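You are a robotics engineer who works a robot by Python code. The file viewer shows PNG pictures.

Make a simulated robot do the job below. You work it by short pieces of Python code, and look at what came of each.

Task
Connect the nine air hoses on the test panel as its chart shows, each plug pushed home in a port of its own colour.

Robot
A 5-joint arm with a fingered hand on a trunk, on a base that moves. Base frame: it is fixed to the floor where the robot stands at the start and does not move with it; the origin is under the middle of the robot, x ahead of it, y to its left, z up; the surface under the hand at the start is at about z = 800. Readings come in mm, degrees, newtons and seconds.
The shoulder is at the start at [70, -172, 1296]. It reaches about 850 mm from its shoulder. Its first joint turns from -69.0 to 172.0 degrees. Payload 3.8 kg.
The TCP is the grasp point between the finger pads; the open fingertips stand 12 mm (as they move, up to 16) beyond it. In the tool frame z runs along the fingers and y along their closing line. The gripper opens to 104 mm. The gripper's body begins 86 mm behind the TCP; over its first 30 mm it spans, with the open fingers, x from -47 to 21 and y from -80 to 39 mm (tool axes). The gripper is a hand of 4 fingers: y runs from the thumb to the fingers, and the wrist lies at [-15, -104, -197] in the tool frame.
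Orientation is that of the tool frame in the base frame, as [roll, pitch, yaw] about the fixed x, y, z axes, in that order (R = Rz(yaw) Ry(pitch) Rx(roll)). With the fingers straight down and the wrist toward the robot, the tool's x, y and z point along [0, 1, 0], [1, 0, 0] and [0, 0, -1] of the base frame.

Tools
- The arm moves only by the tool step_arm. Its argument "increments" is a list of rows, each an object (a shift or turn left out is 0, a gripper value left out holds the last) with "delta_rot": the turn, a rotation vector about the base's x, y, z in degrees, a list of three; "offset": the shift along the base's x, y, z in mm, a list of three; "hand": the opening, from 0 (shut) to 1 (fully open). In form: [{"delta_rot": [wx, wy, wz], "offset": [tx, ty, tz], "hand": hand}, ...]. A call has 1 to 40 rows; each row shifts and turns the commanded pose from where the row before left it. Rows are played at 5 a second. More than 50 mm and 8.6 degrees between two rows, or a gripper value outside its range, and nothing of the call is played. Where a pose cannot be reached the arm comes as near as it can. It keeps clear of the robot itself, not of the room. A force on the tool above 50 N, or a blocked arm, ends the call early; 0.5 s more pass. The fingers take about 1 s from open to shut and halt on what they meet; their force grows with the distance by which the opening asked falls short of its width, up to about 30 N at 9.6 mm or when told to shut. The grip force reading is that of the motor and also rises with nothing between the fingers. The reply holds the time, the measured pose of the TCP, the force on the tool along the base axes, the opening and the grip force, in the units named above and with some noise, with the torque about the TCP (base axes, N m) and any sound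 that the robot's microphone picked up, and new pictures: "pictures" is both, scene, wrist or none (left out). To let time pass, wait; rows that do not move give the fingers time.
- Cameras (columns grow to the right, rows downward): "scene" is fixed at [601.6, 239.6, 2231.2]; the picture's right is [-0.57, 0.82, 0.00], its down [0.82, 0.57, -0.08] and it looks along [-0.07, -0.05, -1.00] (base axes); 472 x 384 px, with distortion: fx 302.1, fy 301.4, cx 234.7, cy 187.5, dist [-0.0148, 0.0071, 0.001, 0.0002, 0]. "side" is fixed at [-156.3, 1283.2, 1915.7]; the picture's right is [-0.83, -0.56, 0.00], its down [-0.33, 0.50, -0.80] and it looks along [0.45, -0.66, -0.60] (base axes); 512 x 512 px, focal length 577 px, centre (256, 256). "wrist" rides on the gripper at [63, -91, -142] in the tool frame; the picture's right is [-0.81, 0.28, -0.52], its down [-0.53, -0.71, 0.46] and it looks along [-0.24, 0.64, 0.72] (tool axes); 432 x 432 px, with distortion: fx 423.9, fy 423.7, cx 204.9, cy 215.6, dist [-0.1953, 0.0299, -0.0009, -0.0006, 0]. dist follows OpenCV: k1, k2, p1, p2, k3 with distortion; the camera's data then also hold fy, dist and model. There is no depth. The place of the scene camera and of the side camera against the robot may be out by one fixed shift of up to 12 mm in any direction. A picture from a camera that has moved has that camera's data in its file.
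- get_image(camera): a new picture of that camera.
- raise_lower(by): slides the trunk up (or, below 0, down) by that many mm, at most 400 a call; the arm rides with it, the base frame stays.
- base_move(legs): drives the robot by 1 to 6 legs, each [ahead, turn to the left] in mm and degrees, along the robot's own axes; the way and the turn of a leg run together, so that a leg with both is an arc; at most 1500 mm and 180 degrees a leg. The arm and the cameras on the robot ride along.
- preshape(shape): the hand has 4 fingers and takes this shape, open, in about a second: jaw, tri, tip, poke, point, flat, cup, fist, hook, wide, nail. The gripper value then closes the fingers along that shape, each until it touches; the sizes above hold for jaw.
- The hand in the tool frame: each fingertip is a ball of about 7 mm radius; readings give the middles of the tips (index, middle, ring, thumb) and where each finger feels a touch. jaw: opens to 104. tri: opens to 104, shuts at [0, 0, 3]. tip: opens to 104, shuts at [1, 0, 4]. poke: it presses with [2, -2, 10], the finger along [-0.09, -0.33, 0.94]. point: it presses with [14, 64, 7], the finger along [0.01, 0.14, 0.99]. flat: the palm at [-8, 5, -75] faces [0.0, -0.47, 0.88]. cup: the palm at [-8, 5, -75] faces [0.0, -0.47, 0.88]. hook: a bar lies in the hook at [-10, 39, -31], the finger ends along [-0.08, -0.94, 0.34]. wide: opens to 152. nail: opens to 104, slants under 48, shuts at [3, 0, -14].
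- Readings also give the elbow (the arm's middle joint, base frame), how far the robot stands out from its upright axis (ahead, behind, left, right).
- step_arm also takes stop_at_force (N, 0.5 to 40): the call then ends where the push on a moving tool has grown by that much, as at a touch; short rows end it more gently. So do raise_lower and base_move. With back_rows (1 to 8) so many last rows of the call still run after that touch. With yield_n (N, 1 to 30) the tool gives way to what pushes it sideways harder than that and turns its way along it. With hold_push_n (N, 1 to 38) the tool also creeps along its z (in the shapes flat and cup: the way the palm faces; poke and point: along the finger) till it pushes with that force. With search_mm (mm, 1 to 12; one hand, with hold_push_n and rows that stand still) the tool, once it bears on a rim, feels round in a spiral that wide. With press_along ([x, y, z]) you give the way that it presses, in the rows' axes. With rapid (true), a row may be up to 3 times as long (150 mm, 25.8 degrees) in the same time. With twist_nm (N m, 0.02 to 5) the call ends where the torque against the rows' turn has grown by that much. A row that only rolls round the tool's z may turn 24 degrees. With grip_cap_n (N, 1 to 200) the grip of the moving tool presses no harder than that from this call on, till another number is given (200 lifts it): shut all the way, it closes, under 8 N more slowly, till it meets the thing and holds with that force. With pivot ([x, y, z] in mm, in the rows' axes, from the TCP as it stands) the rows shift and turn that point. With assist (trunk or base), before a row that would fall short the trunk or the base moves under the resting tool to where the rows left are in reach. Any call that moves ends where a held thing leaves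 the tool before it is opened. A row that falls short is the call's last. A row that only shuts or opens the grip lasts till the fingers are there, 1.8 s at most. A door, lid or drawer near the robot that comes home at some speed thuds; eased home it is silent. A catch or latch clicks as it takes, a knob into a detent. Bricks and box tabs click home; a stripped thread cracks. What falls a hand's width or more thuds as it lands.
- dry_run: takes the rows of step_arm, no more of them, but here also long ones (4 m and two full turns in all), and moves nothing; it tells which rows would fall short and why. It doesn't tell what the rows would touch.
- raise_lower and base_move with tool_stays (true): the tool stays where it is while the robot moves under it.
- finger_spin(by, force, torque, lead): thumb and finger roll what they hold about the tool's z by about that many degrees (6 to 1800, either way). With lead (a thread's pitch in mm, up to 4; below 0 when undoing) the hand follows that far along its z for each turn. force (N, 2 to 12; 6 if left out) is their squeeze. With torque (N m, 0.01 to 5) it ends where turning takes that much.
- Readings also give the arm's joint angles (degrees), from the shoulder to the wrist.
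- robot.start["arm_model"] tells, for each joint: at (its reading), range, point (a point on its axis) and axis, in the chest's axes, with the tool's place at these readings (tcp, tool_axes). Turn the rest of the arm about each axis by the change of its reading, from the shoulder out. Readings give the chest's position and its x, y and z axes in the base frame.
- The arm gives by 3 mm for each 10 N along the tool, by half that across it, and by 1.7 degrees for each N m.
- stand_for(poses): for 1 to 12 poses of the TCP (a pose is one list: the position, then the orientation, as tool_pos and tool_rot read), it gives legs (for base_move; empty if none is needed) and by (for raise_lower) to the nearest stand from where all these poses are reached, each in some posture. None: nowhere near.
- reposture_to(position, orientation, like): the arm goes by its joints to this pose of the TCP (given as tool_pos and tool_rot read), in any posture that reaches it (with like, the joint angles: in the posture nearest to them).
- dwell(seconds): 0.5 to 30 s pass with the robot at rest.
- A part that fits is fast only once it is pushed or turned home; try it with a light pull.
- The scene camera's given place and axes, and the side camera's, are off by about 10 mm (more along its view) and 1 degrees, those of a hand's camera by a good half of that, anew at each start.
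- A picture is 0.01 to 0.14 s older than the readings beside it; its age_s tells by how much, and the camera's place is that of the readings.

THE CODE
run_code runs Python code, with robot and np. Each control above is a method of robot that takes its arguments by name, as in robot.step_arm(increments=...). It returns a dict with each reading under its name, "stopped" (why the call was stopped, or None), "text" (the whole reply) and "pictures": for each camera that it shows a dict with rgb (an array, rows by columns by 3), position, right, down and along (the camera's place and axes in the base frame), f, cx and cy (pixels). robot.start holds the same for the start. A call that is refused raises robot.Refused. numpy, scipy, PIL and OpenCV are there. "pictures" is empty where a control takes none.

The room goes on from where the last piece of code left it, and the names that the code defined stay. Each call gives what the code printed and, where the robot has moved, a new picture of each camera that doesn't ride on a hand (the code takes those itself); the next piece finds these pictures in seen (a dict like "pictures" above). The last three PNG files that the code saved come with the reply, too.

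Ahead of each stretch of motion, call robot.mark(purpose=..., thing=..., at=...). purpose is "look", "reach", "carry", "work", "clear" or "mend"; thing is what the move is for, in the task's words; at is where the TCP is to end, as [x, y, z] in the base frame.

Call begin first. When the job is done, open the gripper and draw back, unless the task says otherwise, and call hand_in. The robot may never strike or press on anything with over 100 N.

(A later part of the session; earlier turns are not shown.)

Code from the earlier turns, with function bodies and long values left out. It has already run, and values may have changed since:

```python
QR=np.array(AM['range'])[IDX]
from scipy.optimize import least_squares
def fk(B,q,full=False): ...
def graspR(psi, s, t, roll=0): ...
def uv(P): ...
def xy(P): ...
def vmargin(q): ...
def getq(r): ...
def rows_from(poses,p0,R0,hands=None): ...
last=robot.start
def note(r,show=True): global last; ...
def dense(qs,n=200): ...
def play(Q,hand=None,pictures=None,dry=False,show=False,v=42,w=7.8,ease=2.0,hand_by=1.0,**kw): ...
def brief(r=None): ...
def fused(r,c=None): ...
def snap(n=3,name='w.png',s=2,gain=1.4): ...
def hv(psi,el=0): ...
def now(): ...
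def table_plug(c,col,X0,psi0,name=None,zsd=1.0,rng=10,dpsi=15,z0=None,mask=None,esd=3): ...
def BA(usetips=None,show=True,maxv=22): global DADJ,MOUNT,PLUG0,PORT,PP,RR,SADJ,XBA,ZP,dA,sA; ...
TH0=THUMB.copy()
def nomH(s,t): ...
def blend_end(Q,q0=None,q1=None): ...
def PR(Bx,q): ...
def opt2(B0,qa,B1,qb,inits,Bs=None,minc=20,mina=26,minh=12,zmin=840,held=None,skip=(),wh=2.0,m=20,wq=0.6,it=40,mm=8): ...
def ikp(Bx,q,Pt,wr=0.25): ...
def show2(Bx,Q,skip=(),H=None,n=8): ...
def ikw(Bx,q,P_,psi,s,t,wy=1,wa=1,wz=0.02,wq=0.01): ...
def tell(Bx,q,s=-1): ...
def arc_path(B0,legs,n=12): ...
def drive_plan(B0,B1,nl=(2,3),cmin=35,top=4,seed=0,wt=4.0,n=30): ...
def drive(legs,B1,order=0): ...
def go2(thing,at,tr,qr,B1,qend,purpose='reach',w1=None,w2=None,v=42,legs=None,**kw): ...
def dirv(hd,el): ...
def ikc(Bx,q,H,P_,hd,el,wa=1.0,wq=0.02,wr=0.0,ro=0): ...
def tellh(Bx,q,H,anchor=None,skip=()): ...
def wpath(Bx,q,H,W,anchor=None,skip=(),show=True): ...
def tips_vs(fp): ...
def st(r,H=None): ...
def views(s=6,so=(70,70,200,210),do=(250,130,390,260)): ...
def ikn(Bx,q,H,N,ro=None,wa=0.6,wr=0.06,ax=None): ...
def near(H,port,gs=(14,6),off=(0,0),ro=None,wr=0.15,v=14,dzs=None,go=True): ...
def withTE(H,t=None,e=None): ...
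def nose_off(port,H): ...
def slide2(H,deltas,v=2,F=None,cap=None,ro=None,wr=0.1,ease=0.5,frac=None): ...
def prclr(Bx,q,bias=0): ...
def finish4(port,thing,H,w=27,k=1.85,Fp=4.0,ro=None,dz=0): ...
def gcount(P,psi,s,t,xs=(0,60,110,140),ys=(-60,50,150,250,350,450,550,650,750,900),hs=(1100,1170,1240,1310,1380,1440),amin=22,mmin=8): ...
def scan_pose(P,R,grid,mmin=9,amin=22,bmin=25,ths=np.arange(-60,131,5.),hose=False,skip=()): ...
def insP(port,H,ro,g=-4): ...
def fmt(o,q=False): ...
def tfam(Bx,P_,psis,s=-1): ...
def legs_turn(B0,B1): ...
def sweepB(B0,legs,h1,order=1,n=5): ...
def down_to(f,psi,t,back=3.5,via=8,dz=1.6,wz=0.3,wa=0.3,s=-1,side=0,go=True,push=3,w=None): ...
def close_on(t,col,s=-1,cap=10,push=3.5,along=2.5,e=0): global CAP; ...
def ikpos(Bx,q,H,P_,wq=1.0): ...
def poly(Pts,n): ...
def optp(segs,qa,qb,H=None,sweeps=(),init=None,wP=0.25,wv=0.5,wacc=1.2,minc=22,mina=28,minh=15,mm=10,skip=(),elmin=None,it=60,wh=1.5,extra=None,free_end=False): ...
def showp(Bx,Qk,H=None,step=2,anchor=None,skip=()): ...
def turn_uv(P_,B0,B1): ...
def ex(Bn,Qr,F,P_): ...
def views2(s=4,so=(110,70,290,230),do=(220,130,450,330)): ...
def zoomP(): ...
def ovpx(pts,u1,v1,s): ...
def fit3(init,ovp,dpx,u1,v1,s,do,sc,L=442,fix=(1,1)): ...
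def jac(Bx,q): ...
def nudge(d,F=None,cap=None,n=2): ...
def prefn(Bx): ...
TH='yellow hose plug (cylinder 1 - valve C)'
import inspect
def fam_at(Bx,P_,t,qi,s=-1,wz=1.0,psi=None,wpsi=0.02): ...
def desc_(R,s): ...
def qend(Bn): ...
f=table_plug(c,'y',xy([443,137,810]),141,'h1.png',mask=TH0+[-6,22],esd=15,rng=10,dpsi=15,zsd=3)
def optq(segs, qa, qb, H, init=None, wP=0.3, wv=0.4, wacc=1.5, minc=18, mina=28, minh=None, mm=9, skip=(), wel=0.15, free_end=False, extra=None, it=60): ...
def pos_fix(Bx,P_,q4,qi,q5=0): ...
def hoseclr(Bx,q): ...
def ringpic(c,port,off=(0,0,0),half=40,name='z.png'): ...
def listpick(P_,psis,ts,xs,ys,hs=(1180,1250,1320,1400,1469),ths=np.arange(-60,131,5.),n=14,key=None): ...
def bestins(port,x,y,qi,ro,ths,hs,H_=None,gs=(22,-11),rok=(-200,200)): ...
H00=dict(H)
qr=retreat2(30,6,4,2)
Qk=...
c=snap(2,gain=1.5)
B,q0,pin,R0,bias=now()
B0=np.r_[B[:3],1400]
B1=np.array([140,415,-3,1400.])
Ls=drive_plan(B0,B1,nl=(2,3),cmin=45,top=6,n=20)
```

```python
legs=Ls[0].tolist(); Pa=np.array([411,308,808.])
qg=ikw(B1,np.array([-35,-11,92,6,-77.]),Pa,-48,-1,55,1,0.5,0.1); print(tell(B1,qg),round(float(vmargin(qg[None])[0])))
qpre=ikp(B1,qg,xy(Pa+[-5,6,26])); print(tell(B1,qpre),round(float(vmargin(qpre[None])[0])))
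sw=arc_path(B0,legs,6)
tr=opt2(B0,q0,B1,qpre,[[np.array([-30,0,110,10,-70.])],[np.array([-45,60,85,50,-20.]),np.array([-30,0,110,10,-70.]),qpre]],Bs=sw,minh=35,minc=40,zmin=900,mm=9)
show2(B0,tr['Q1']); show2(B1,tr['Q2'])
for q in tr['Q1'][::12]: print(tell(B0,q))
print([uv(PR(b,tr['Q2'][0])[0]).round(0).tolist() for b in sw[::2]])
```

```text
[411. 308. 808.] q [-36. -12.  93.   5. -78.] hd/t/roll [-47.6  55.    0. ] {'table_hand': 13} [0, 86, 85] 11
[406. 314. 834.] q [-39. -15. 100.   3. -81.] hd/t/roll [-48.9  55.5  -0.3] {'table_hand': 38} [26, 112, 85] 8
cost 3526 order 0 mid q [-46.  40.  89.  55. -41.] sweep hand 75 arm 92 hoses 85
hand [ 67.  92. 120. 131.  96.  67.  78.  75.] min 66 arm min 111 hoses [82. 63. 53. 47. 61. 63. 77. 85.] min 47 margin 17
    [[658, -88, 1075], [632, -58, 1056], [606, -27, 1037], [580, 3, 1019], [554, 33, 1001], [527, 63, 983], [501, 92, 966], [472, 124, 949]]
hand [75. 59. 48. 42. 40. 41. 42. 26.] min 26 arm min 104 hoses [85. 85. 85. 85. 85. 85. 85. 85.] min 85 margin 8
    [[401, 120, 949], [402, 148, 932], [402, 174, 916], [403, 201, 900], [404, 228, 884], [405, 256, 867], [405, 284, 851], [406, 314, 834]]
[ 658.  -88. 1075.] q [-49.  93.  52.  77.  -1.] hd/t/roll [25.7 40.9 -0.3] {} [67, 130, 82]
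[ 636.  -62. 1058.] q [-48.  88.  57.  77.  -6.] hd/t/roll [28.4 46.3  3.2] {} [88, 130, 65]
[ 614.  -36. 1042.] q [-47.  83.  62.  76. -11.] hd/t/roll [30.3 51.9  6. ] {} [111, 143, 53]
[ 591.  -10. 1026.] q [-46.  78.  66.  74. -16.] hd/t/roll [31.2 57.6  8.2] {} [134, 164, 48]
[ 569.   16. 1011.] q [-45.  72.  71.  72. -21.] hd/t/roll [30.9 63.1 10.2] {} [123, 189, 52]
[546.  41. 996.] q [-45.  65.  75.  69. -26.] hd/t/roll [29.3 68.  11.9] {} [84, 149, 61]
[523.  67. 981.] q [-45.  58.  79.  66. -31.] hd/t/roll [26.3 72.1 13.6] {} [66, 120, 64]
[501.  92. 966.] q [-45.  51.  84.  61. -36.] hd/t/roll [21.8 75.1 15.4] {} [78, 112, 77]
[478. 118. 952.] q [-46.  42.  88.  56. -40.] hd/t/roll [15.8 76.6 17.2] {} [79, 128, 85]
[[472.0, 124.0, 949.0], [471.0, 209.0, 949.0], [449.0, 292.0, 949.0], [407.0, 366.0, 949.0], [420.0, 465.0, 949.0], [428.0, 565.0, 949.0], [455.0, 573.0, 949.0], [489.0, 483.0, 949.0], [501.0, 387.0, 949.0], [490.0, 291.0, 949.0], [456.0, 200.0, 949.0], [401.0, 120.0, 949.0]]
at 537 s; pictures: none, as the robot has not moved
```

```python
TH='yellow hose plug (valve B - cylinder 4)'
r=note(robot.raise_lower(by=float(1400-B[3])),False); brief()
def qend(Bn):
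    g=ikw(Bn,qg,Pa,-48,-1,55,1,0.5,0.1); return ikp(Bn,g,xy(Pa+[-3,4,25]))
tr['Q1']=blend_end(tr['Q1'],getq(last),tr['Q1'][-1])
go2(TH,xy(Pa),tr,None,B1,qend,w1=27,w2=21,legs=legs)
c=snap(3,gain=1.5)
f=table_plug(c,'y',xy([413,306,ZP]),-60,'h1.png',mask=TH0+[-6,22],esd=1,rng=10,dpsi=15)
print(uv(f['X']),f['x'],f['sd'],f['n'],f['rms'])
```

```text
t 539.7 tcp uv [ 657.2  -90.4 1076.7] B [  96.6  265.3   21.9 1400.4] q [-49.4  92.6  52.2  77.1  -0.6] F uv [-0.2  0.1  0.5] w 27.7 gf 0.0 bias [-0.   0.1 -1.5] [ 0.3 -0.1 -0.1] stopped None
  path clr hand 66 arm 111 plugs/hoses 50 margin 17 [[659, -90, 1075], [613, -35, 1041], [566, 19, 1009], [519, 72, 978], [473, 123, 949]]
landed [ 142.2  415.7   -3.  1400.9] wanted [ 140.  415.   -3. 1400.]
  path clr hand 21 arm 104 plugs/hoses 63 margin 9 [[403, 121, 950], [405, 169, 921], [406, 216, 891], [407, 265, 862], [408, 312, 833]]
9 rows; would fall short: row 7, 8, 9 (row 7: the arm would meet the robot's body; short by 33.0 mm and 7.0 degrees; no clear posture reaches the last pose from here; with assist the robot looks for a place from which the rows are in reach)
Traceback (most recent call last):
  File "code455", line 6, in <module>
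    go2(TH,xy(Pa),tr,None,B1,qend,w1=27,w2=21,legs=legs)
    ~~~^^^^^^^^^^^^^^^^^^^^^^^^^^^^^^^^^^^^^^^^^^^^^^^^^
  File "code234", line 9, in go2
    qe=qend(getB(last)); safe_play(blend_end(tr['Q2'],getq(last),qe),v=v,hand=None if w2 is None else w2/104,**kw); brief()
                         ~~~~~~~~~^^^^^^^^^^^^^^^^^^^^^^^^^^^^^^^^^^^^^^^^^^^^^^^^^^^^^^^^^^^^^^^^^^^^^^^^^^^^^^^^
  File "code55", line 19, in safe_play
    r=play(Q,**kw)
RuntimeError: dry run failed
at 549 s; pictures: scene, side
```

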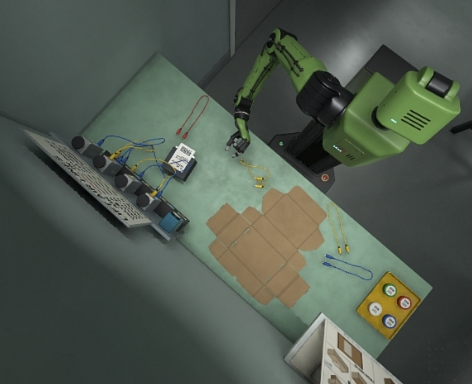

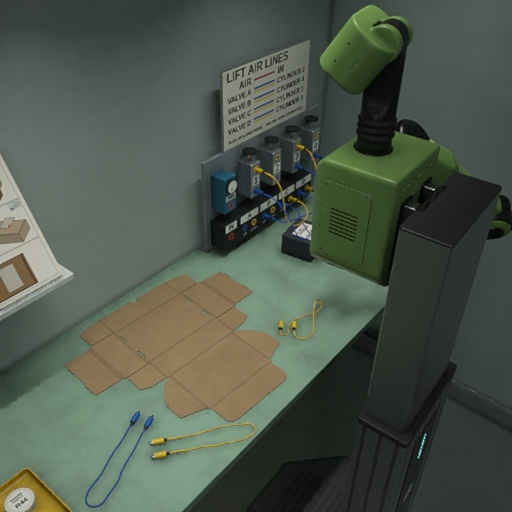

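```python
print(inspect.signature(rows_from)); 
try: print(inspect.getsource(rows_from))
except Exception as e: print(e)
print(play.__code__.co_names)
B,q0,pin,R0,bias=now()
def dryq(q,via=None):
    Q=dense([q0]+([] if via is None else list(via))+[np.array(q,float)],60)
    try:
        r=play(Q,dry=True); return r
    except Exception as e: return str(e)
print(dryq([-36,-5,93,5,-78]))
```

```text
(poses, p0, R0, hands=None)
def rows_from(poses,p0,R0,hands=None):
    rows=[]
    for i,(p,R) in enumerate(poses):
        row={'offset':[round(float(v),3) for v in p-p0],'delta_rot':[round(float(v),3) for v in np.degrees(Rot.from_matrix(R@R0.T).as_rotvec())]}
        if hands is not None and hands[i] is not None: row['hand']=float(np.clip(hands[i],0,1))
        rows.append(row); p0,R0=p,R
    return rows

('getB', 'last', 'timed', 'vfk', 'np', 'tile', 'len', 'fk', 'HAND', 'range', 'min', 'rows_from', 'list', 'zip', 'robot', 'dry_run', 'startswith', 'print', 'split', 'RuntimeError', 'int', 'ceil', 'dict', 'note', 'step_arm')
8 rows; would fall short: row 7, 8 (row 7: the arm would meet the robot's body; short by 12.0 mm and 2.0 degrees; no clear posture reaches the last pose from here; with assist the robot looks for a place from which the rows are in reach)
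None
at 549 s; pictures: scene, side
```

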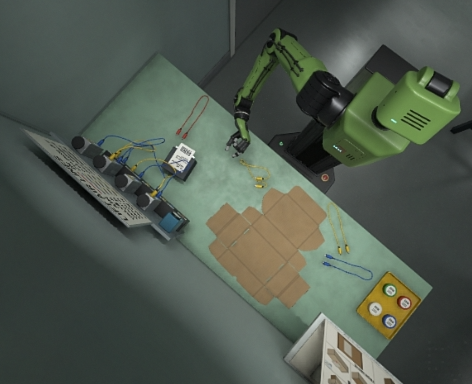

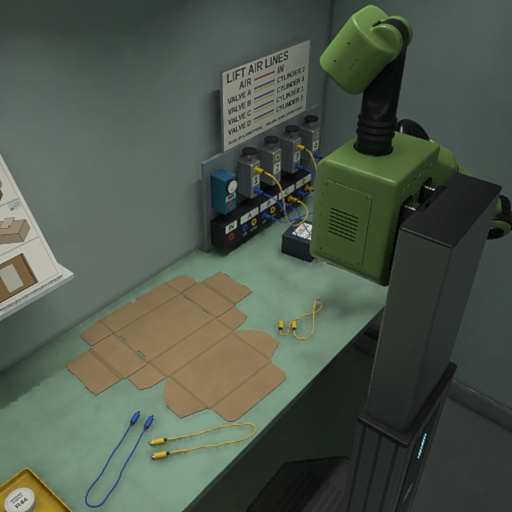

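```python
def dryok(q,n=10):
    Q=np.linspace(q0,np.array(q,float),n+1); poses=[fk(B,x)[:2] for x in Q]
    r=robot.dry_run(increments=rows_from(poses[1:],*poses[0])); t=r['text'] if isinstance(r,dict) else str(r)
    return ('would fall short' not in t),t
print(dryok([-36,10,93,5,-70])[1][:300])
SELF={}
for a,c_,d_ in ((-40,100,0),(-27,71,18),(-15,66,12),(-5,55,12),(5,40,15),(15,37,8)):
    lo,hi=-22,16
    for i in range(5):
        m=(lo+hi)/2
        if dryok([a,m,c_,d_,-72])[0]: hi=m
        else: lo=m
    SELF[a]=hi; print(a,c_,round(hi,1))
```

```text
every row is in reach
fingertips at the last pose, as now bent (base frame): [[446.0, 156.0, 805.0], [403.0, 166.0, 841.0], [403.0, 165.0, 859.0], [419.0, 123.0, 812.0]]
-40 100 -0.6
-27 71 -0.6
-15 66 -7.8
-5 55 -10.1
5 40 -10.1
15 37 -8.9
at 549 s; pictures: scene, side
```

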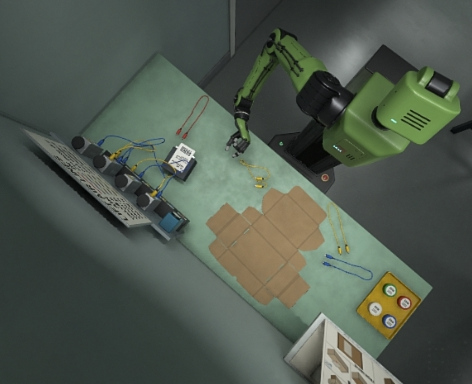

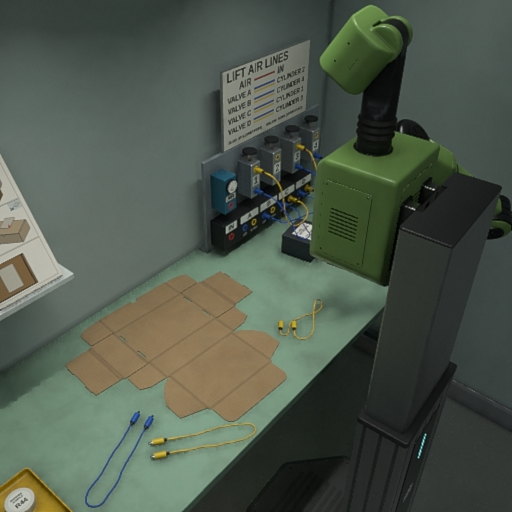

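```python
def q1lim(q): return np.interp(q[0],[-27,-15,-5],[-0.6,-7.8,-10.1])
def pickfit(Bxy,h,P_,t,ro,qi,thi,mq=2.0):
    def res_(x):
        Bx=np.r_[Bxy,x[5],h]; p,R=PR(Bx,x[:5]); d=desc_(R,-1); return np.r_[uv(p)-P_,(d[1]-t),(d[2]-ro),(x[1]-q1lim(x)-mq)*2]
    s=least_squares(res_,np.r_[qi,thi]); Bx=np.r_[Bxy,s.x[5],h]; return Bx,s.x[:5],np.linalg.norm(s.fun)
for Bxy in (B[:2],[100,450],[80,470]):
  for h in (1400,1480):
    for t in (45,52):
        for ro in (0,3,-3):
            Bx,q,e=pickfit(Bxy,h,Pa,t,ro,[-27,0,71,18,-70],5); print(Bx.round(0),round(e,1),tell(Bx,q))
```

```text
[ 142.  416.   10. 1400.] 0.0 [411. 308. 808.] q [-42.   1. 102.  -5. -58.] hd/t/roll [-36.3  45.    0. ] {'table_hand': 17} [0, 111, 85]
[ 142.  416.   10. 1400.] 0.0 [411. 308. 808.] q [-42.   1. 101.  -1. -55.] hd/t/roll [-37.9  45.    3. ] {'table_hand': 18} [-1, 105, 85]
[ 142.  416.   11. 1400.] 0.0 [411. 308. 808.] q [-41.   1. 103.  -8. -60.] hd/t/roll [-34.5  45.   -3. ] {'table_hand': 15} [-1, 116, 85]
[ 142.  416.   11. 1400.] 0.0 [411. 308. 808.] q [-42.   1.  98.   5. -64.] hd/t/roll [-32.3  52.    0. ] {'table_hand': 14} [0, 94, 85]
[ 142.  416.   11. 1400.] 0.0 [411. 308. 808.] q [-42.   1.  96.   8. -61.] hd/t/roll [-33.7  52.    3. ] {'table_hand': 15} [-1, 88, 85]
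[ 142.  416.   11. 1400.] 0.0 [411. 308. 808.] q [-42.   1.  99.   1. -66.] hd/t/roll [-30.8  52.   -3. ] {'table_hand': 13} [-1, 99, 85]
[ 142.  416.   11. 1480.] 0.0 [411. 308. 808.] q [-33.   1.  79.   9. -58.] hd/t/roll [-35.8  45.    0. ] {'table_hand': 17} [0, 111, 85]
[ 142.  416.   11. 1480.] 0.0 [411. 308. 808.] q [-32.   1.  77.  13. -55.] hd/t/roll [-37.3  45.    3. ] {'table_hand': 18} [-1, 105, 85]
[ 142.  416.   11. 1480.] 0.0 [411. 308. 808.] q [-33.   1.  81.   6. -60.] hd/t/roll [-34.  45.  -3.] {'table_hand': 15} [-1, 116, 85]
[ 142.  416.   12. 1480.] 0.0 [411. 308. 808.] q [-32.   1.  73.  19. -63.] hd/t/roll [-31.8  52.   -0. ] {'table_hand': 14} [0, 94, 85]
[ 142.  416.   12. 1480.] 0.0 [411. 308. 808.] q [-31.   1.  71.  23. -61.] hd/t/roll [-33.2  52.    3. ] {'table_hand': 15} [-1, 88, 85]
[ 142.  416.   12. 1480.] 0.0 [411. 308. 808.] q [-32.   1.  75.  16. -66.] hd/t/roll [-30.3  52.   -3. ] {'table_hand': 13} [-1, 99, 85]
[ 100.  450.    3. 1400.] 0.0 [411. 308. 808.] q [-32.   1. 100. -12. -58.] hd/t/roll [-43.9  45.    0. ] {'table_hand': 17} [0, 111, 85]
[ 100.  450.    3. 1400.] 0.0 [411. 308. 808.] q [-33.   1.  98.  -8. -55.] hd/t/roll [-45.4  45.    3. ] {'table_hand': 18} [-1, 105, 85]
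[ 100.  450.    3. 1400.] 0.0 [411. 308. 808.] q [-32.   1. 101. -15. -60.] hd/t/roll [-42.2  45.   -3. ] {'table_hand': 15} [-1, 116, 85]
[ 100.  450.    4. 1400.] 0.0 [411. 308. 808.] q [-33.   1.  96.  -2. -63.] hd/t/roll [-40.  52.   0.] {'table_hand': 14} [0, 94, 85]
[ 100.  450.    3. 1400.] 0.0 [411. 308. 808.] q [-33.   1.  95.   1. -61.] hd/t/roll [-41.4  52.    3. ] {'table_hand': 15} [-1, 89, 85]
[ 100.  450.    4. 1400.] 0.0 [411. 308. 808.] q [-33.   1.  97.  -6. -66.] hd/t/roll [-38.6  52.   -3. ] {'table_hand': 13} [-1, 99, 85]
[ 100.  450.    0. 1480.] 0.0 [411. 308. 808.] q [-23.  -1.  76.   3. -60.] hd/t/roll [-46.4  45.    0. ] {'table_hand': 17} [0, 111, 85]
[ 100.  450.   -0. 1480.] 0.0 [411. 308. 808.] q [-23.  -1.  74.   7. -58.] hd/t/roll [-48.2  45.    3. ] {'table_hand': 18} [-1, 105, 85]
[ 100.  450.    1. 1480.] 0.0 [411. 308. 808.] q [-23.  -1.  77.  -1. -63.] hd/t/roll [-44.6  45.   -3. ] {'table_hand': 15} [-1, 116, 85]
[ 100.  450.    0. 1480.] 0.0 [411. 308. 808.] q [-23.  -1.  71.  12. -66.] hd/t/roll [-43.2  52.   -0. ] {'table_hand': 14} [0, 94, 85]
[ 100.  450.   -0. 1480.] 0.0 [411. 308. 808.] q [-22.  -2.  69.  16. -64.] hd/t/roll [-45.1  52.    3. ] {'table_hand': 15} [-1, 89, 85]
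[ 100.  450.    1. 1480.] 0.0 [411. 308. 808.] q [-23.  -1.  72.   9. -68.] hd/t/roll [-41.3  52.   -3. ] {'table_hand': 13} [-1, 99, 85]
[  80.  470.   -0. 1400.] 0.0 [411. 308. 808.] q [-28.   1.  98. -14. -57.] hd/t/roll [-47.3  45.    0. ] {'table_hand': 17} [0, 111, 85]
[  80.  470.   -1. 1400.] 0.0 [411. 308. 808.] q [-28.   1.  97. -11. -55.] hd/t/roll [-48.8  45.    3. ] {'table_hand': 18} [-1, 105, 85]
[  80.  470.   -0. 1400.] 0.0 [411. 308. 808.] q [-27.   1.  99. -18. -60.] hd/t/roll [-45.7  45.   -3. ] {'table_hand': 15} [-1, 116, 85]
[  80.  470.    0. 1400.] 0.0 [411. 308. 808.] q [-29.   1.  94.  -5. -63.] hd/t/roll [-43.5  52.   -0. ] {'table_hand': 14} [0, 94, 85]
[  80.  470.    0. 1400.] 0.0 [411. 308. 808.] q [-29.   1.  93.  -2. -61.] hd/t/roll [-44.8  52.    3. ] {'table_hand': 15} [-1, 89, 85]
[  80.  470.    0. 1400.] 0.0 [411. 308. 808.] q [-29.   1.  95.  -8. -66.] hd/t/roll [-42.1  52.   -3. ] {'table_hand': 13} [-1, 99, 85]
[  80.  470.   -9. 1480.] 0.0 [411. 308. 808.] q [-16.  -5.  71.   0. -65.] hd/t/roll [-53.5  45.   -0. ] {'table_hand': 17} [0, 111, 85]
[  80.  470.   -9. 1480.] 0.0 [411. 308. 808.] q [-16.  -5.  70.   4. -62.] hd/t/roll [-55.4  45.    3. ] {'table_hand': 18} [-1, 105, 85]
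[  80.  470.   -8. 1480.] 0.0 [411. 308. 808.] q [-16.  -5.  73.  -3. -68.] hd/t/roll [-51.6  45.   -3. ] {'table_hand': 15} [-1, 116, 85]
[  80.  470.   -8. 1480.] 0.0 [411. 308. 808.] q [-16.  -5.  66.  10. -71.] hd/t/roll [-50.8  52.    0. ] {'table_hand': 14} [0, 94, 85]
[  80.  470.   -9. 1480.] 0.0 [411. 308. 808.] q [-15.  -6.  64.  14. -68.] hd/t/roll [-52.8  52.    3. ] {'table_hand': 15} [-1, 88, 85]
[  80.  470.   -8. 1480.] 0.0 [411. 308. 808.] q [-16.  -5.  68.   7. -73.] hd/t/roll [-48.9  52.   -3. ] {'table_hand': 13} [-1, 99, 85]
at 549 s; pictures: none, as the robot has not moved
```

```python
Ht=withTE(nomH(-1,45),45,-7); Ht['X']=Ht['X']+Ht['a']*3
print(' By',[(round(o[0]),)+o[1:5] for o in bestins('By',B[0],B[1],[-45,75,45,55,-5],-10,range(8,40,4),(1170,1200,1230,1260,1290),H_=Ht,rok=(-30,12))[:8]])
B1,qg,e=pickfit(B[:2],1400,Pa,45,1.5,[-42,1,102,-5,-58],10,mq=2.5); print(B1,tell(B1,qg))
def hov(Bx,qg,dz=24):
    p0=PR(Bx,qg)[0]
    def res_(x):
        p,R=PR(Bx,x); return np.r_[(p-p0-[0,0,dz])*[.5,.5,1],(x-qg)*0.15,np.maximum(0,q1lim(x)+2.5-x[1])*5]
    return least_squares(res_,qg).x
qpre=hov(B1,qg); print(tell(B1,qpre)); print(dryok(qpre)[0],dryok(qg)[0])
Q=dense([q0,(q0+qpre)/2+[-2,0,5,0,0],qpre],100)
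for q in Q[::14]: print(tell(B1,q))
```

```text
By [(22, 24, 1170, array([ -1., -10.]), array([-40.,  82.,  25.,  84.,   8.])), (20, 20, 1170, array([ -3., -12.]), array([-41.,  86.,  34.,  77.,   8.])), (20, 28, 1200, array([ -5., -12.]), array([-43.,  78.,  22.,  83.,   4.])), (19, 24, 1200, array([ -5., -14.]), array([-43.,  81.,  30.,  77.,   4.])), (18, 16, 1170, array([ -6., -16.]), array([-43.,  90.,  43.,  69.,   7.])), (17, 32, 1230, array([ -9., -16.]), array([-45.,  74.,  19.,  80.,  -1.])), (17, 20, 1200, array([ -8., -17.]), array([-45.,  86.,  39.,  69.,   4.])), (17, 28, 1230, array([ -9., -17.]), array([-45.,  77.,  27.,  75.,   0.]))]
[ 142.2   415.7    10.71 1400.  ] [411. 308. 808.] q [-42.   2. 101.  -3. -56.] hd/t/roll [-36.5  45.    1.5] {'table_hand': 17} [-1, 108, 85]
[411. 308. 832.] q [-44.   2. 105.  -1. -56.] hd/t/roll [-35.9  47.2   3.5] {'table_hand': 41} [23, 123, 85]
True True
[467. 202. 950.] q [-46.  40.  88.  55. -42.] hd/t/roll [ 3.  77.1 17.7] {} [75, 125, 85]
[462. 224. 941.] q [-46.  35.  93.  48. -43.] hd/t/roll [-2.5 74.8 17.9] {} [72, 123, 85]
[459. 243. 932.] q [-47.  30.  98.  40. -46.] hd/t/roll [-8.4 72.1 17.5] {} [70, 123, 85]
[454. 256. 918.] q [-47.  24. 101.  32. -48.] hd/t/roll [-14.6  68.4  16.1] {} [69, 124, 85]
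[445. 265. 898.] q [-47.  19. 102.  24. -50.] hd/t/roll [-20.9  63.7  13.6] {} [65, 123, 85]
[436. 275. 876.] q [-46.  14. 104.  16. -52.] hd/t/roll [-26.7  58.7  10.6] {} [62, 123, 85]
[425. 289. 856.] q [-46.   8. 105.   8. -54.] hd/t/roll [-31.6  53.5   7.4] {} [45, 123, 85]
[412. 307. 834.] q [-44.   3. 105.  -1. -56.] hd/t/roll [-35.7  47.7   3.8] {'table_hand': 43} [24, 123, 85]
at 549 s; pictures: scene, side
```

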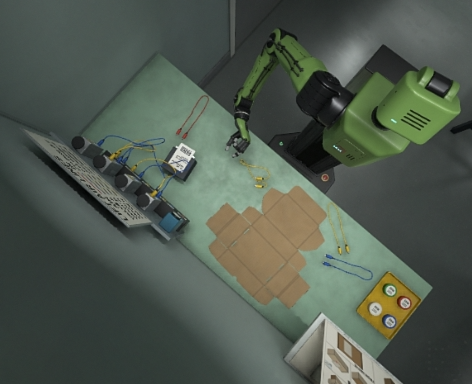

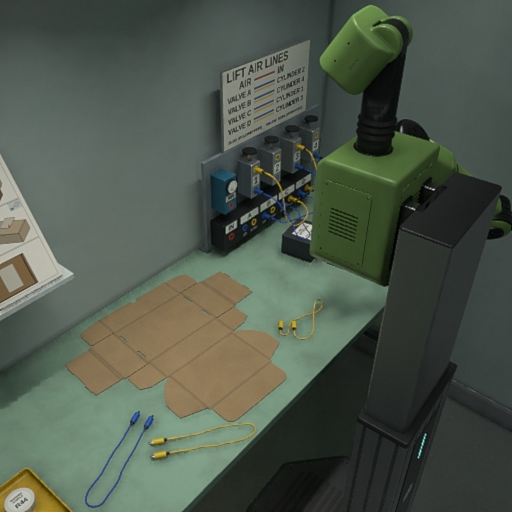

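```python
robot.mark(purpose='reach',thing=TH,at=[float(v) for v in xy(Pa).round(0)])
drive([[0,B1[2]-B[2]]],B1,0)
B,q0,pin,R0,bias=now()
def pick_at(Bx,P_,t,ro,qi,mq=2.2,wt=0.5,wr=0.7):
    def res_(x):
        p,R=PR(Bx,x); d=desc_(R,-1); return np.r_[(uv(p)-P_)*3,(d[1]-t)*wt,(d[2]-ro)*wr,np.maximum(0,q1lim(x)+mq-x[1])*10,np.maximum(0,7-np.minimum(x-QR[:,0],QR[:,1]-x))*5]
    return least_squares(res_,qi).x
qg=pick_at(B,Pa,45,1.5,qg); qpre=hov(B,qg); print(tell(B,qg)); 
r=play(dense([q0,(q0+qpre)/2+[-2,0,5,0,0],qpre],120),v=36,hand=22/104); brief()
c=snap(3,gain=1.5)
f=table_plug(c,'y',xy([413,306,ZP]),-60,'h1.png',mask=TH0+[-6,22],esd=1,rng=10,dpsi=15)
print(uv(f['X']),f['x'],f['sd'],f['n'],f['rms'])
```

```text
landed [ 142.   415.5   10.7 1400.9] wanted [ 142.2  415.7   10.7 1400. ]
[411. 308. 808.] q [-42.   2. 101.  -3. -56.] hd/t/roll [-36.4  45.    1.5] {'table_hand': 17} [-1, 108, 85]
t 552.3 tcp uv [408.3 309.3 833. ] B [ 142.2  415.7   10.7 1400.9] q [-44.2   2.2 105.   -1.2 -56.5] F uv [-0.4 -0.4 -0.2] w 21.7 gf 0.1 bias [-0.5  0.9 -1.4] [0. 0. 0.] stopped None
on bench [413.84 310.25 807.11] [-60.51  -0.51] sd [1.53 0.13 0.66 0.92 0.45] 121 121 0.28
[413.84 310.25 807.11] [442.34 268.05 807.11 -60.51  -0.51] [1.53 0.13 0.66 0.92 0.45] 121 0.2825341378812254
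at 552 s; pictures: scene, side, w.png, h1.png
```

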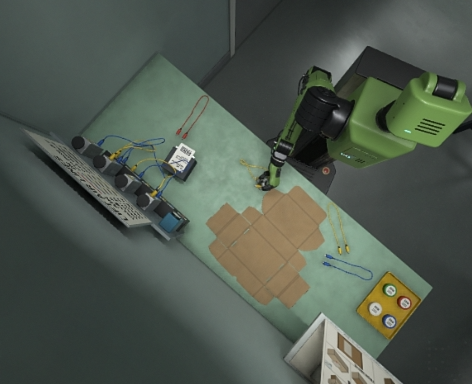

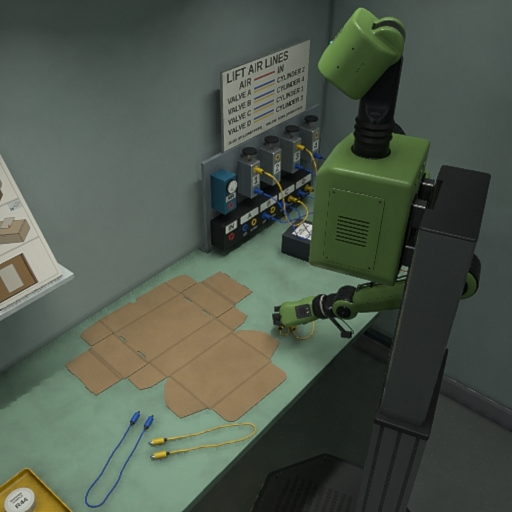

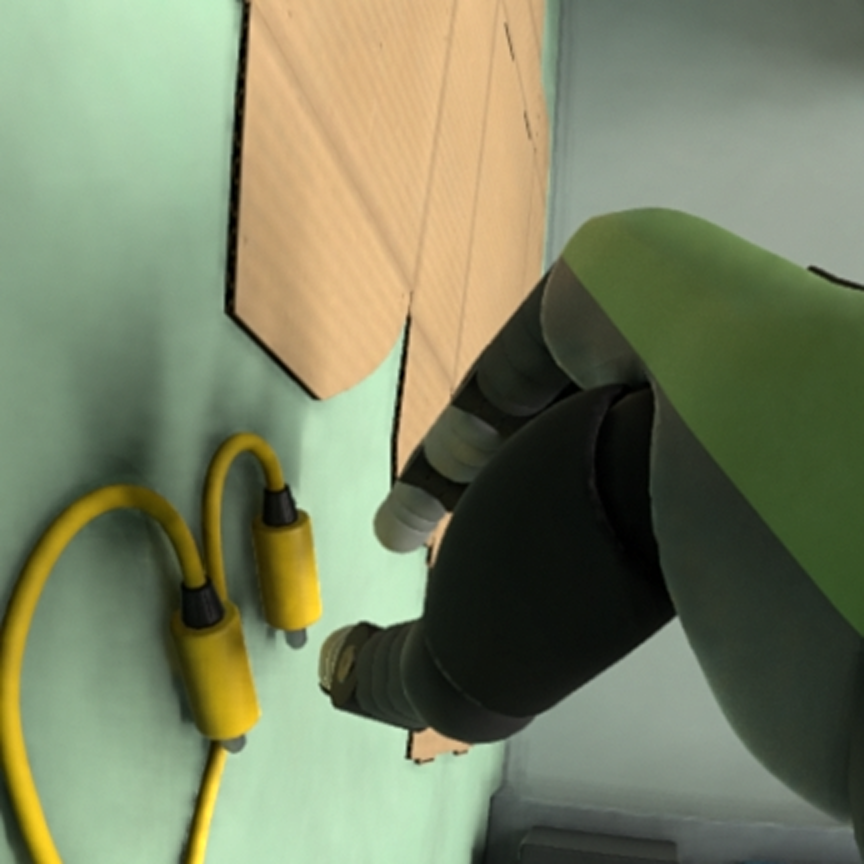

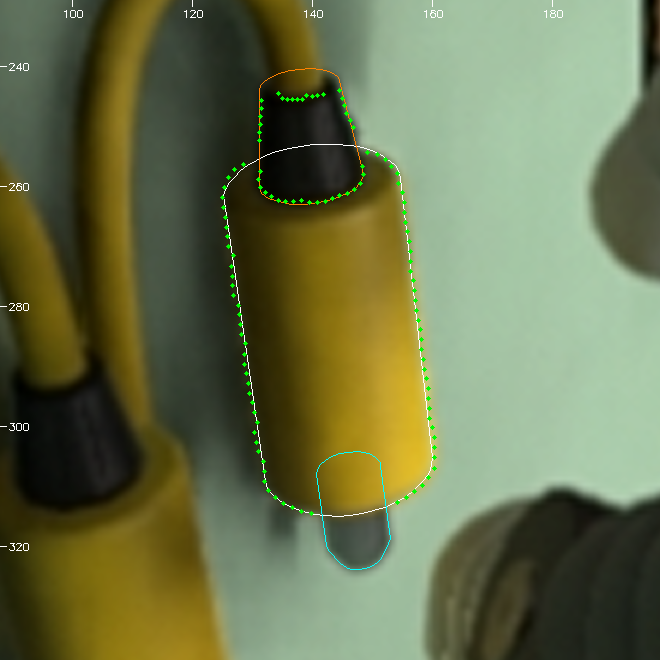

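```python
def down2(f,t,ro=0,back=3,side=0,dz=1.6,via=8,go=True,push=3,w=None,**kw):
    B,q0,pin,R0,bias=now(); Xg=np.r_[f['X'][:2],ZP+dz]-hv(f['x'][3])*back+hv(f['x'][3]+90)*side-bias
    qg=pick_at(B,uv(Xg),t,ro,q0,**kw); d=desc_(PR(B,qg)[1],-1)
    qv=pick_at(B,uv(Xg+[0,0,via]+(pin-Xg)*[0.12,0.12,0]),d[1],d[2],qg,**kw); print('via',tell(B,qv)); print('end',tell(B,qg))
    if not go: return
    r=play(dense([q0,qv,qg],80),v=18,hand=None if w is None else w/104,hand_by=0.5); print(r['stopped'],r['ft_force'],r.get('touch'),'z %.1f'%(now()[2]+now()[4])[2])
    for i in range(3):
        r=note(robot.step_arm(increments=[{}]*(5 if i==0 else 2),hold_push_n=push,press_along=[0,0,-1],grip_cap_n=200),False); st(r)
        if r['ft_force'][2]>1.3 or r['stopped']: break
    if r['stopped']: print(r['stopped'])
    tips_vs(f)
down2(f,45,1.0,back=1.5,side=0.5)
c=snap(2,gain=1.5)
```

```text
via [413. 311. 817.] q [-42.   2. 104.  -6. -55.] hd/t/roll [-37.2  43.8   1.6] {'table_hand': 27} [9, 120, 85]
end [414. 311. 809.] q [-41.   2. 102.  -5. -55.] hd/t/roll [-37.2  43.8   1.6] {'table_hand': 19} [1, 112, 85]
None [-0.3, 0.5, 0.8] None z 810.1
t 554.8 F [-0.4, -0.2, 4.1] w 20.1 gf 0.0 tips [1.0, 18.7, 4.0] [-2.2, -19.2, 2.8] touch [None, None, None, [2.0, -22.6, 12.9]] z 808.1 None
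index/thumb along [-9.4  6.9] across [ 17.7 -16.7] z [808.  809.9]
at 555 s; pictures: scene, side, w.png
```

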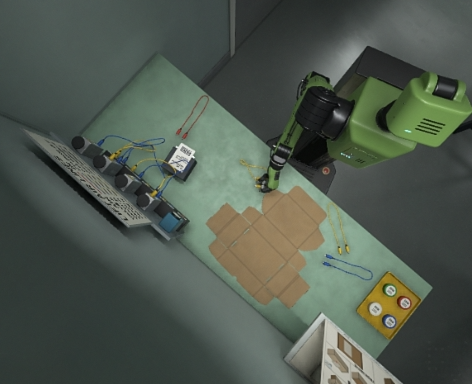

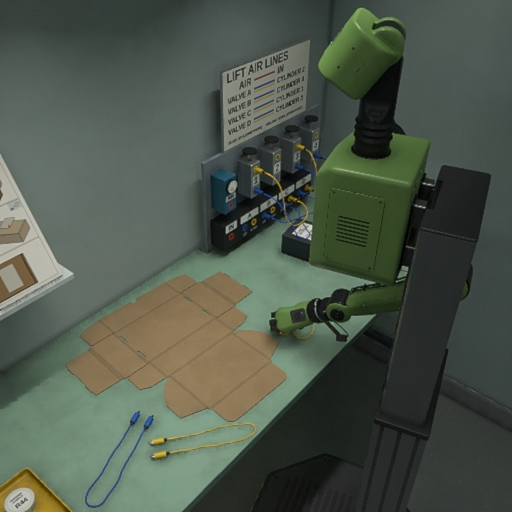

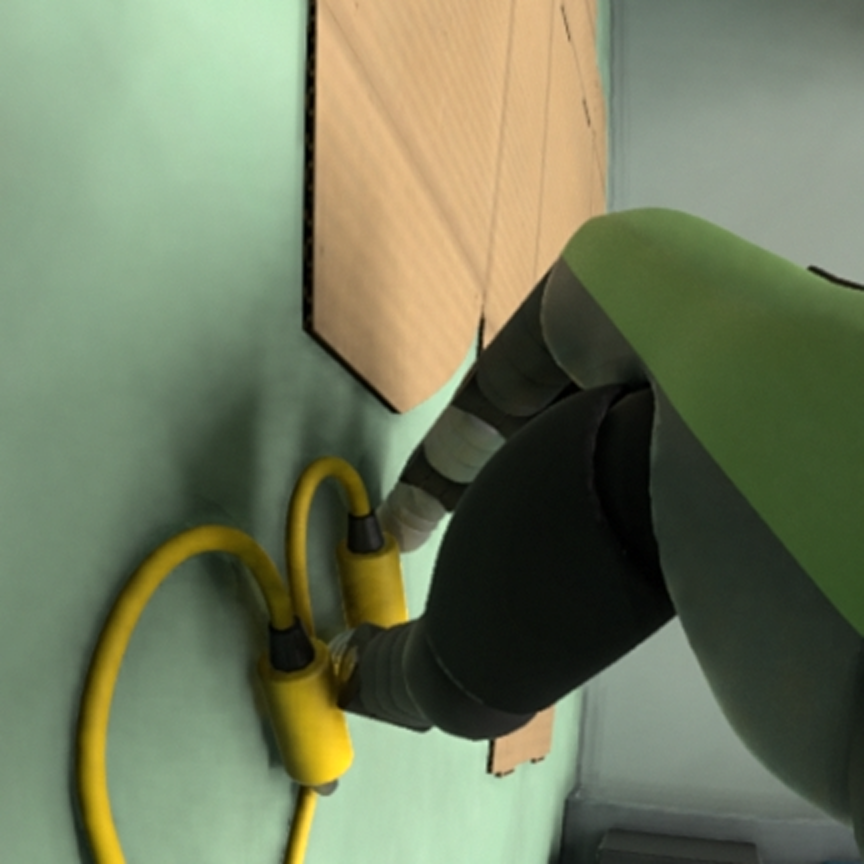

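```python
H=close_on(44,'y',along=3,e=-8)
print(H)
```

```text
t 556.1 F [0.0, -0.4, 2.6] w 7.6 gf 9.5 tips [1.1, 11.0, 4.3] [-1.8, -11.8, 3.0] touch [[2.4, 7.6, 6.0], None, None, [-0.8, -7.4, 4.9]] z 808.1 [ 2.1 -1.2]
in hand [ 1.75 -0.1   3.53 44.74 -6.84] sd [0.44 0.53 0.92 1.   1.31] 66 67 0.28
rings {}
plug centre from the tips middle: along -1.6, outward 1.4; tips apart 23.0 w 7.6 gf 9.5 [[2.4, 7.6, 6.0], None, None, [-0.8, -7.4, 4.9]]
   e from the tips 2.9
{'s': -1, 'X': array([ 1.75, -0.1 ,  3.53]), 'a': array([-0.71, -0.12,  0.7 ]), 't': np.float64(44.73949489435517), 'e': np.float64(-6.844888485407294)}
at 556 s; pictures: scene, side, w.png, h1.png
```

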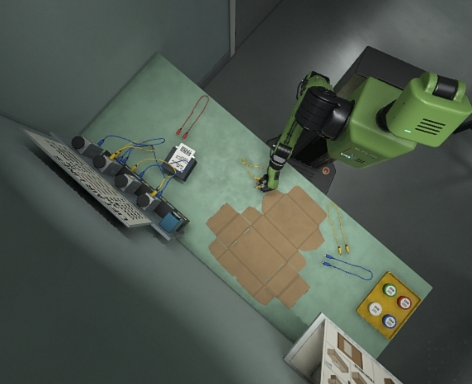

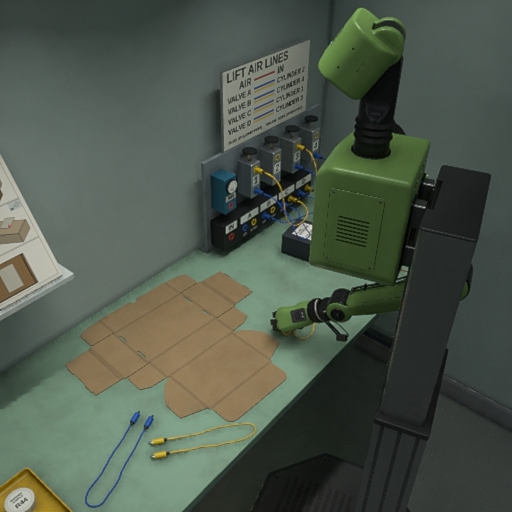

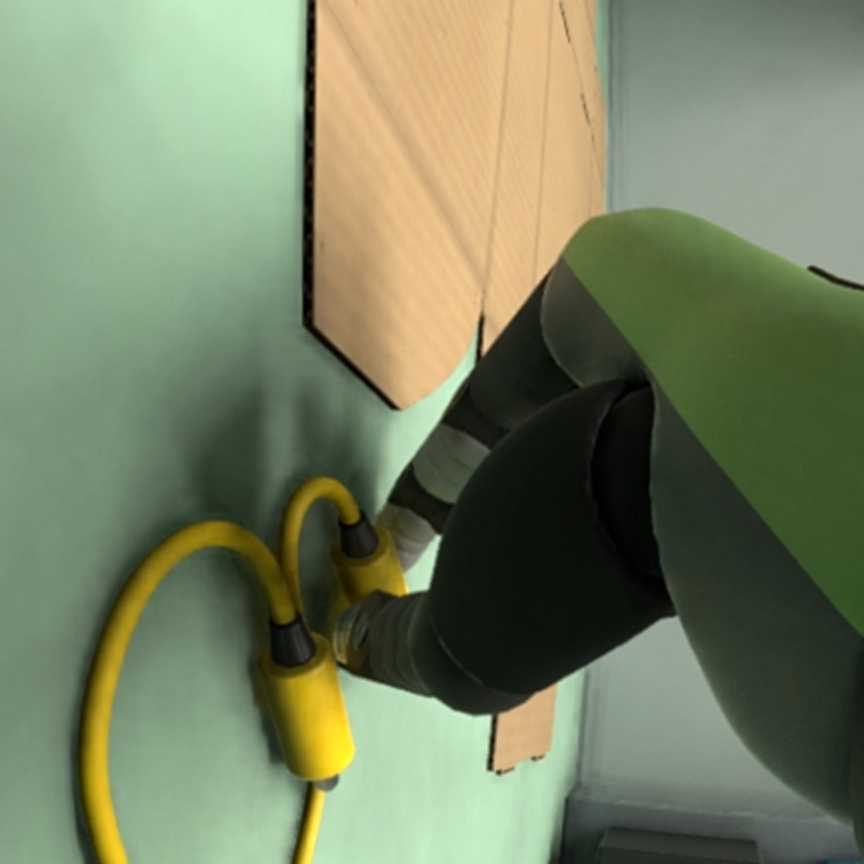

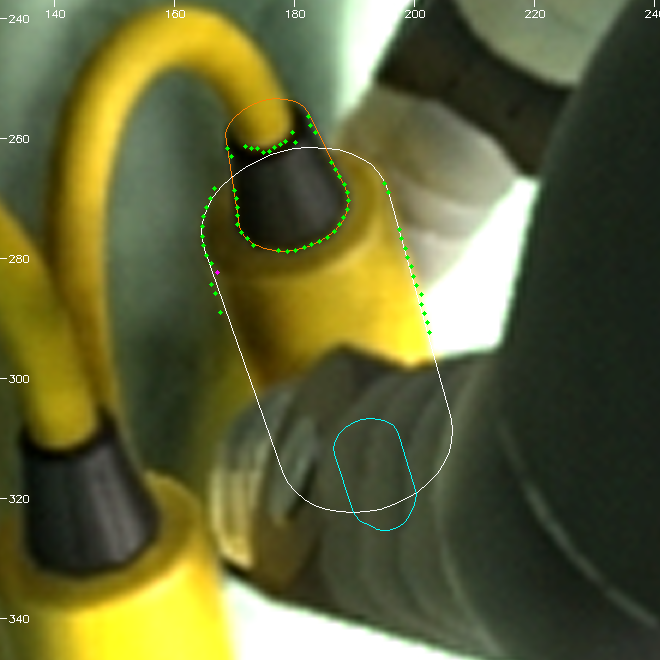

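```python
B,q0,pin,R0,bias=now(); p,R=fused(last)[:2]; Xp=p+R@H['X']; ap=R@H['a']; psi=np.degrees(np.arctan2(ap[1],ap[0])); print(uv(Xp),psi)
r=note(robot.step_arm(increments=[{'hand':20/104},{}],grip_cap_n=200),False); st(r)
c=snap(3,gain=1.5)
f=table_plug(c,'y',np.r_[Xp[:2],ZP],psi,'h1.png',mask=TH0+[-6,14],esd=1,rng=5,dpsi=12)
tips_vs(f)
```

```text
[412.82 312.03 807.25] -44.1294508679519
t 557.5 F [0.8, -1.4, 2.0] w 22.9 gf 0.1 tips [0.2, 18.0, 3.6] [-1.1, -18.9, 2.4] touch [None, None, None, [1.7, -21.4, 12.3]] z 807.8 None
on bench [411.57 310.32 807.95] [-48.18  -0.39] sd [1.7  0.31 0.7  1.24 0.62] 76 77 0.26
index/thumb along [-2.3  4.8] across [ 20.1 -16.2] z [808.5 809.1]
at 558 s; pictures: scene, side, w.png, h1.png
```

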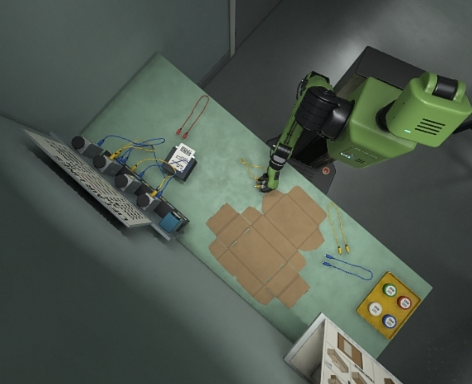

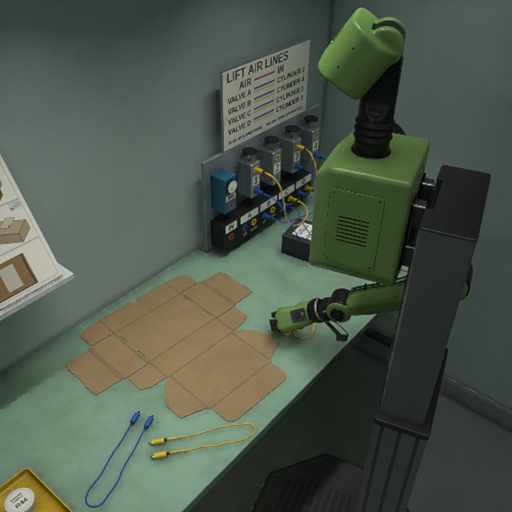

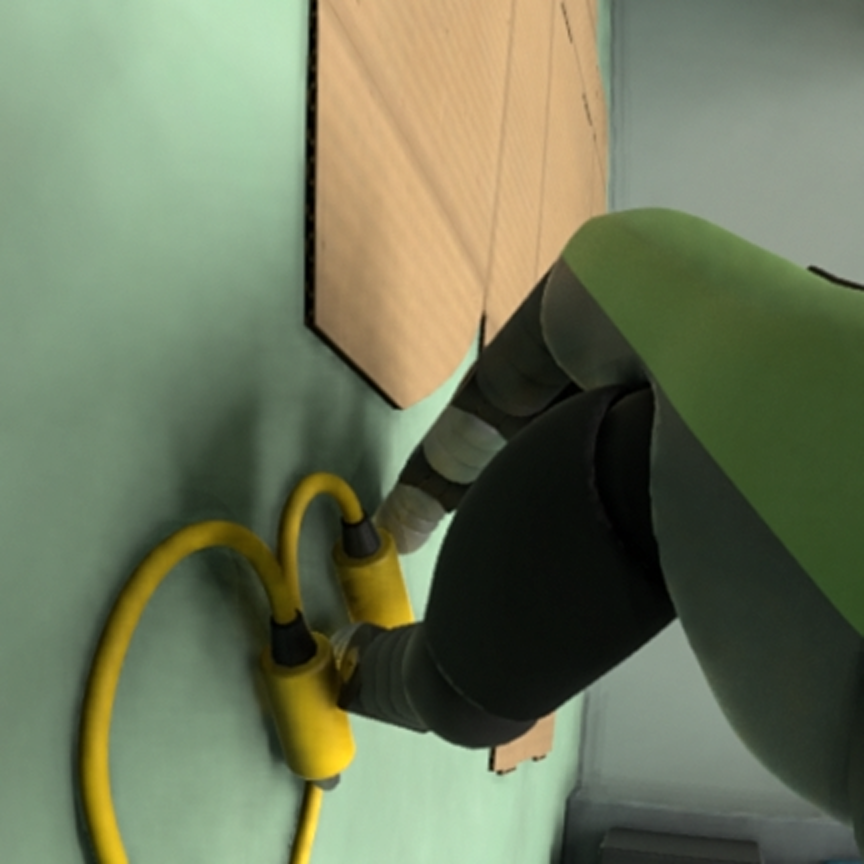

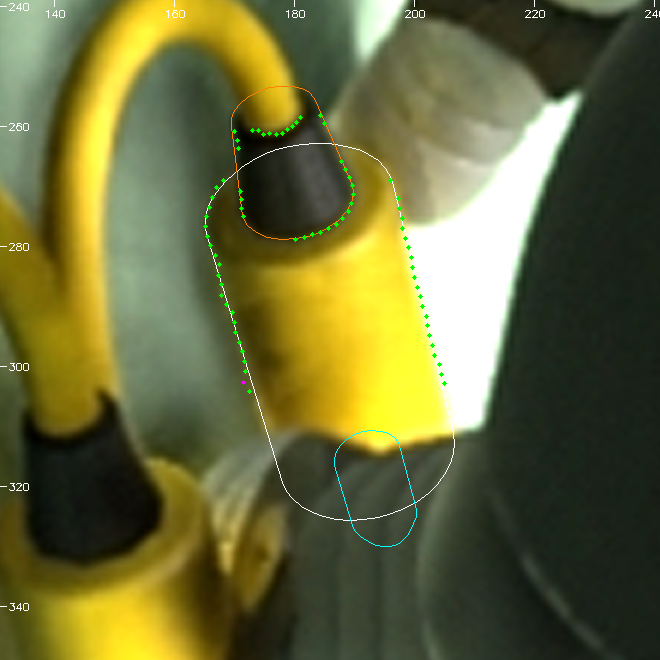

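```python
B,q0,pin,R0,bias=now()
d=desc_(R0,-1); qg=pick_at(B,uv(pin-hv(f['x'][3])*5.5+[0,0,0.9]),d[1]+0.5,0.8,q0); print(tell(B,qg))
r=play(dense([q0,qg],20),v=8); st(r); tips_vs(f)
H=close_on(44,'y',along=4,e=-5,push=4)
print(H)
```

```text
[410. 315. 809.] q [-41.   1. 104.  -9. -49.] hd/t/roll [-41.2  38.5   3.3] {'table_hand': 22} [0, 120, 85]
t 558.6 F [0.7, -0.3, 4.4] w 20.0 gf 0.1 tips [0.2, 17.2, 4.3] [-1.0, -18.9, 3.4] touch [None, None, None, [2.9, -22.2, 11.9]] z 809.5 None
index/thumb along [-6.3 -1.6] across [ 20.1 -15.7] z [810.1 809.4]
t 560.6 F [0.1, -0.4, 3.4] w 8.8 gf 9.8 tips [1.5, 10.3, 4.0] [-0.7, -13.2, 3.0] touch [[1.2, 6.6, 4.8], None, None, [-0.8, -7.3, 4.7]] z 808.5 [ 0.8 -0.9]
in hand [-2.9  -0.65  8.91 40.55 -1.35] sd [0.43 0.54 0.93 0.77 1.14] 66 66 0.26
rings {}
plug centre from the tips middle: along 6.0, outward 2.0; tips apart 23.6 w 8.8 gf 9.8 [[1.2, 6.6, 4.8], None, None, [-0.8, -7.3, 4.7]]
   e from the tips 2.5
{'s': -1, 'X': array([-2.9 , -0.65,  8.91]), 'a': array([-0.76, -0.02,  0.65]), 't': np.float64(40.55370045818912), 'e': np.float64(-1.3514312824435515)}
at 561 s; pictures: scene, side, w.png, h1.png
```

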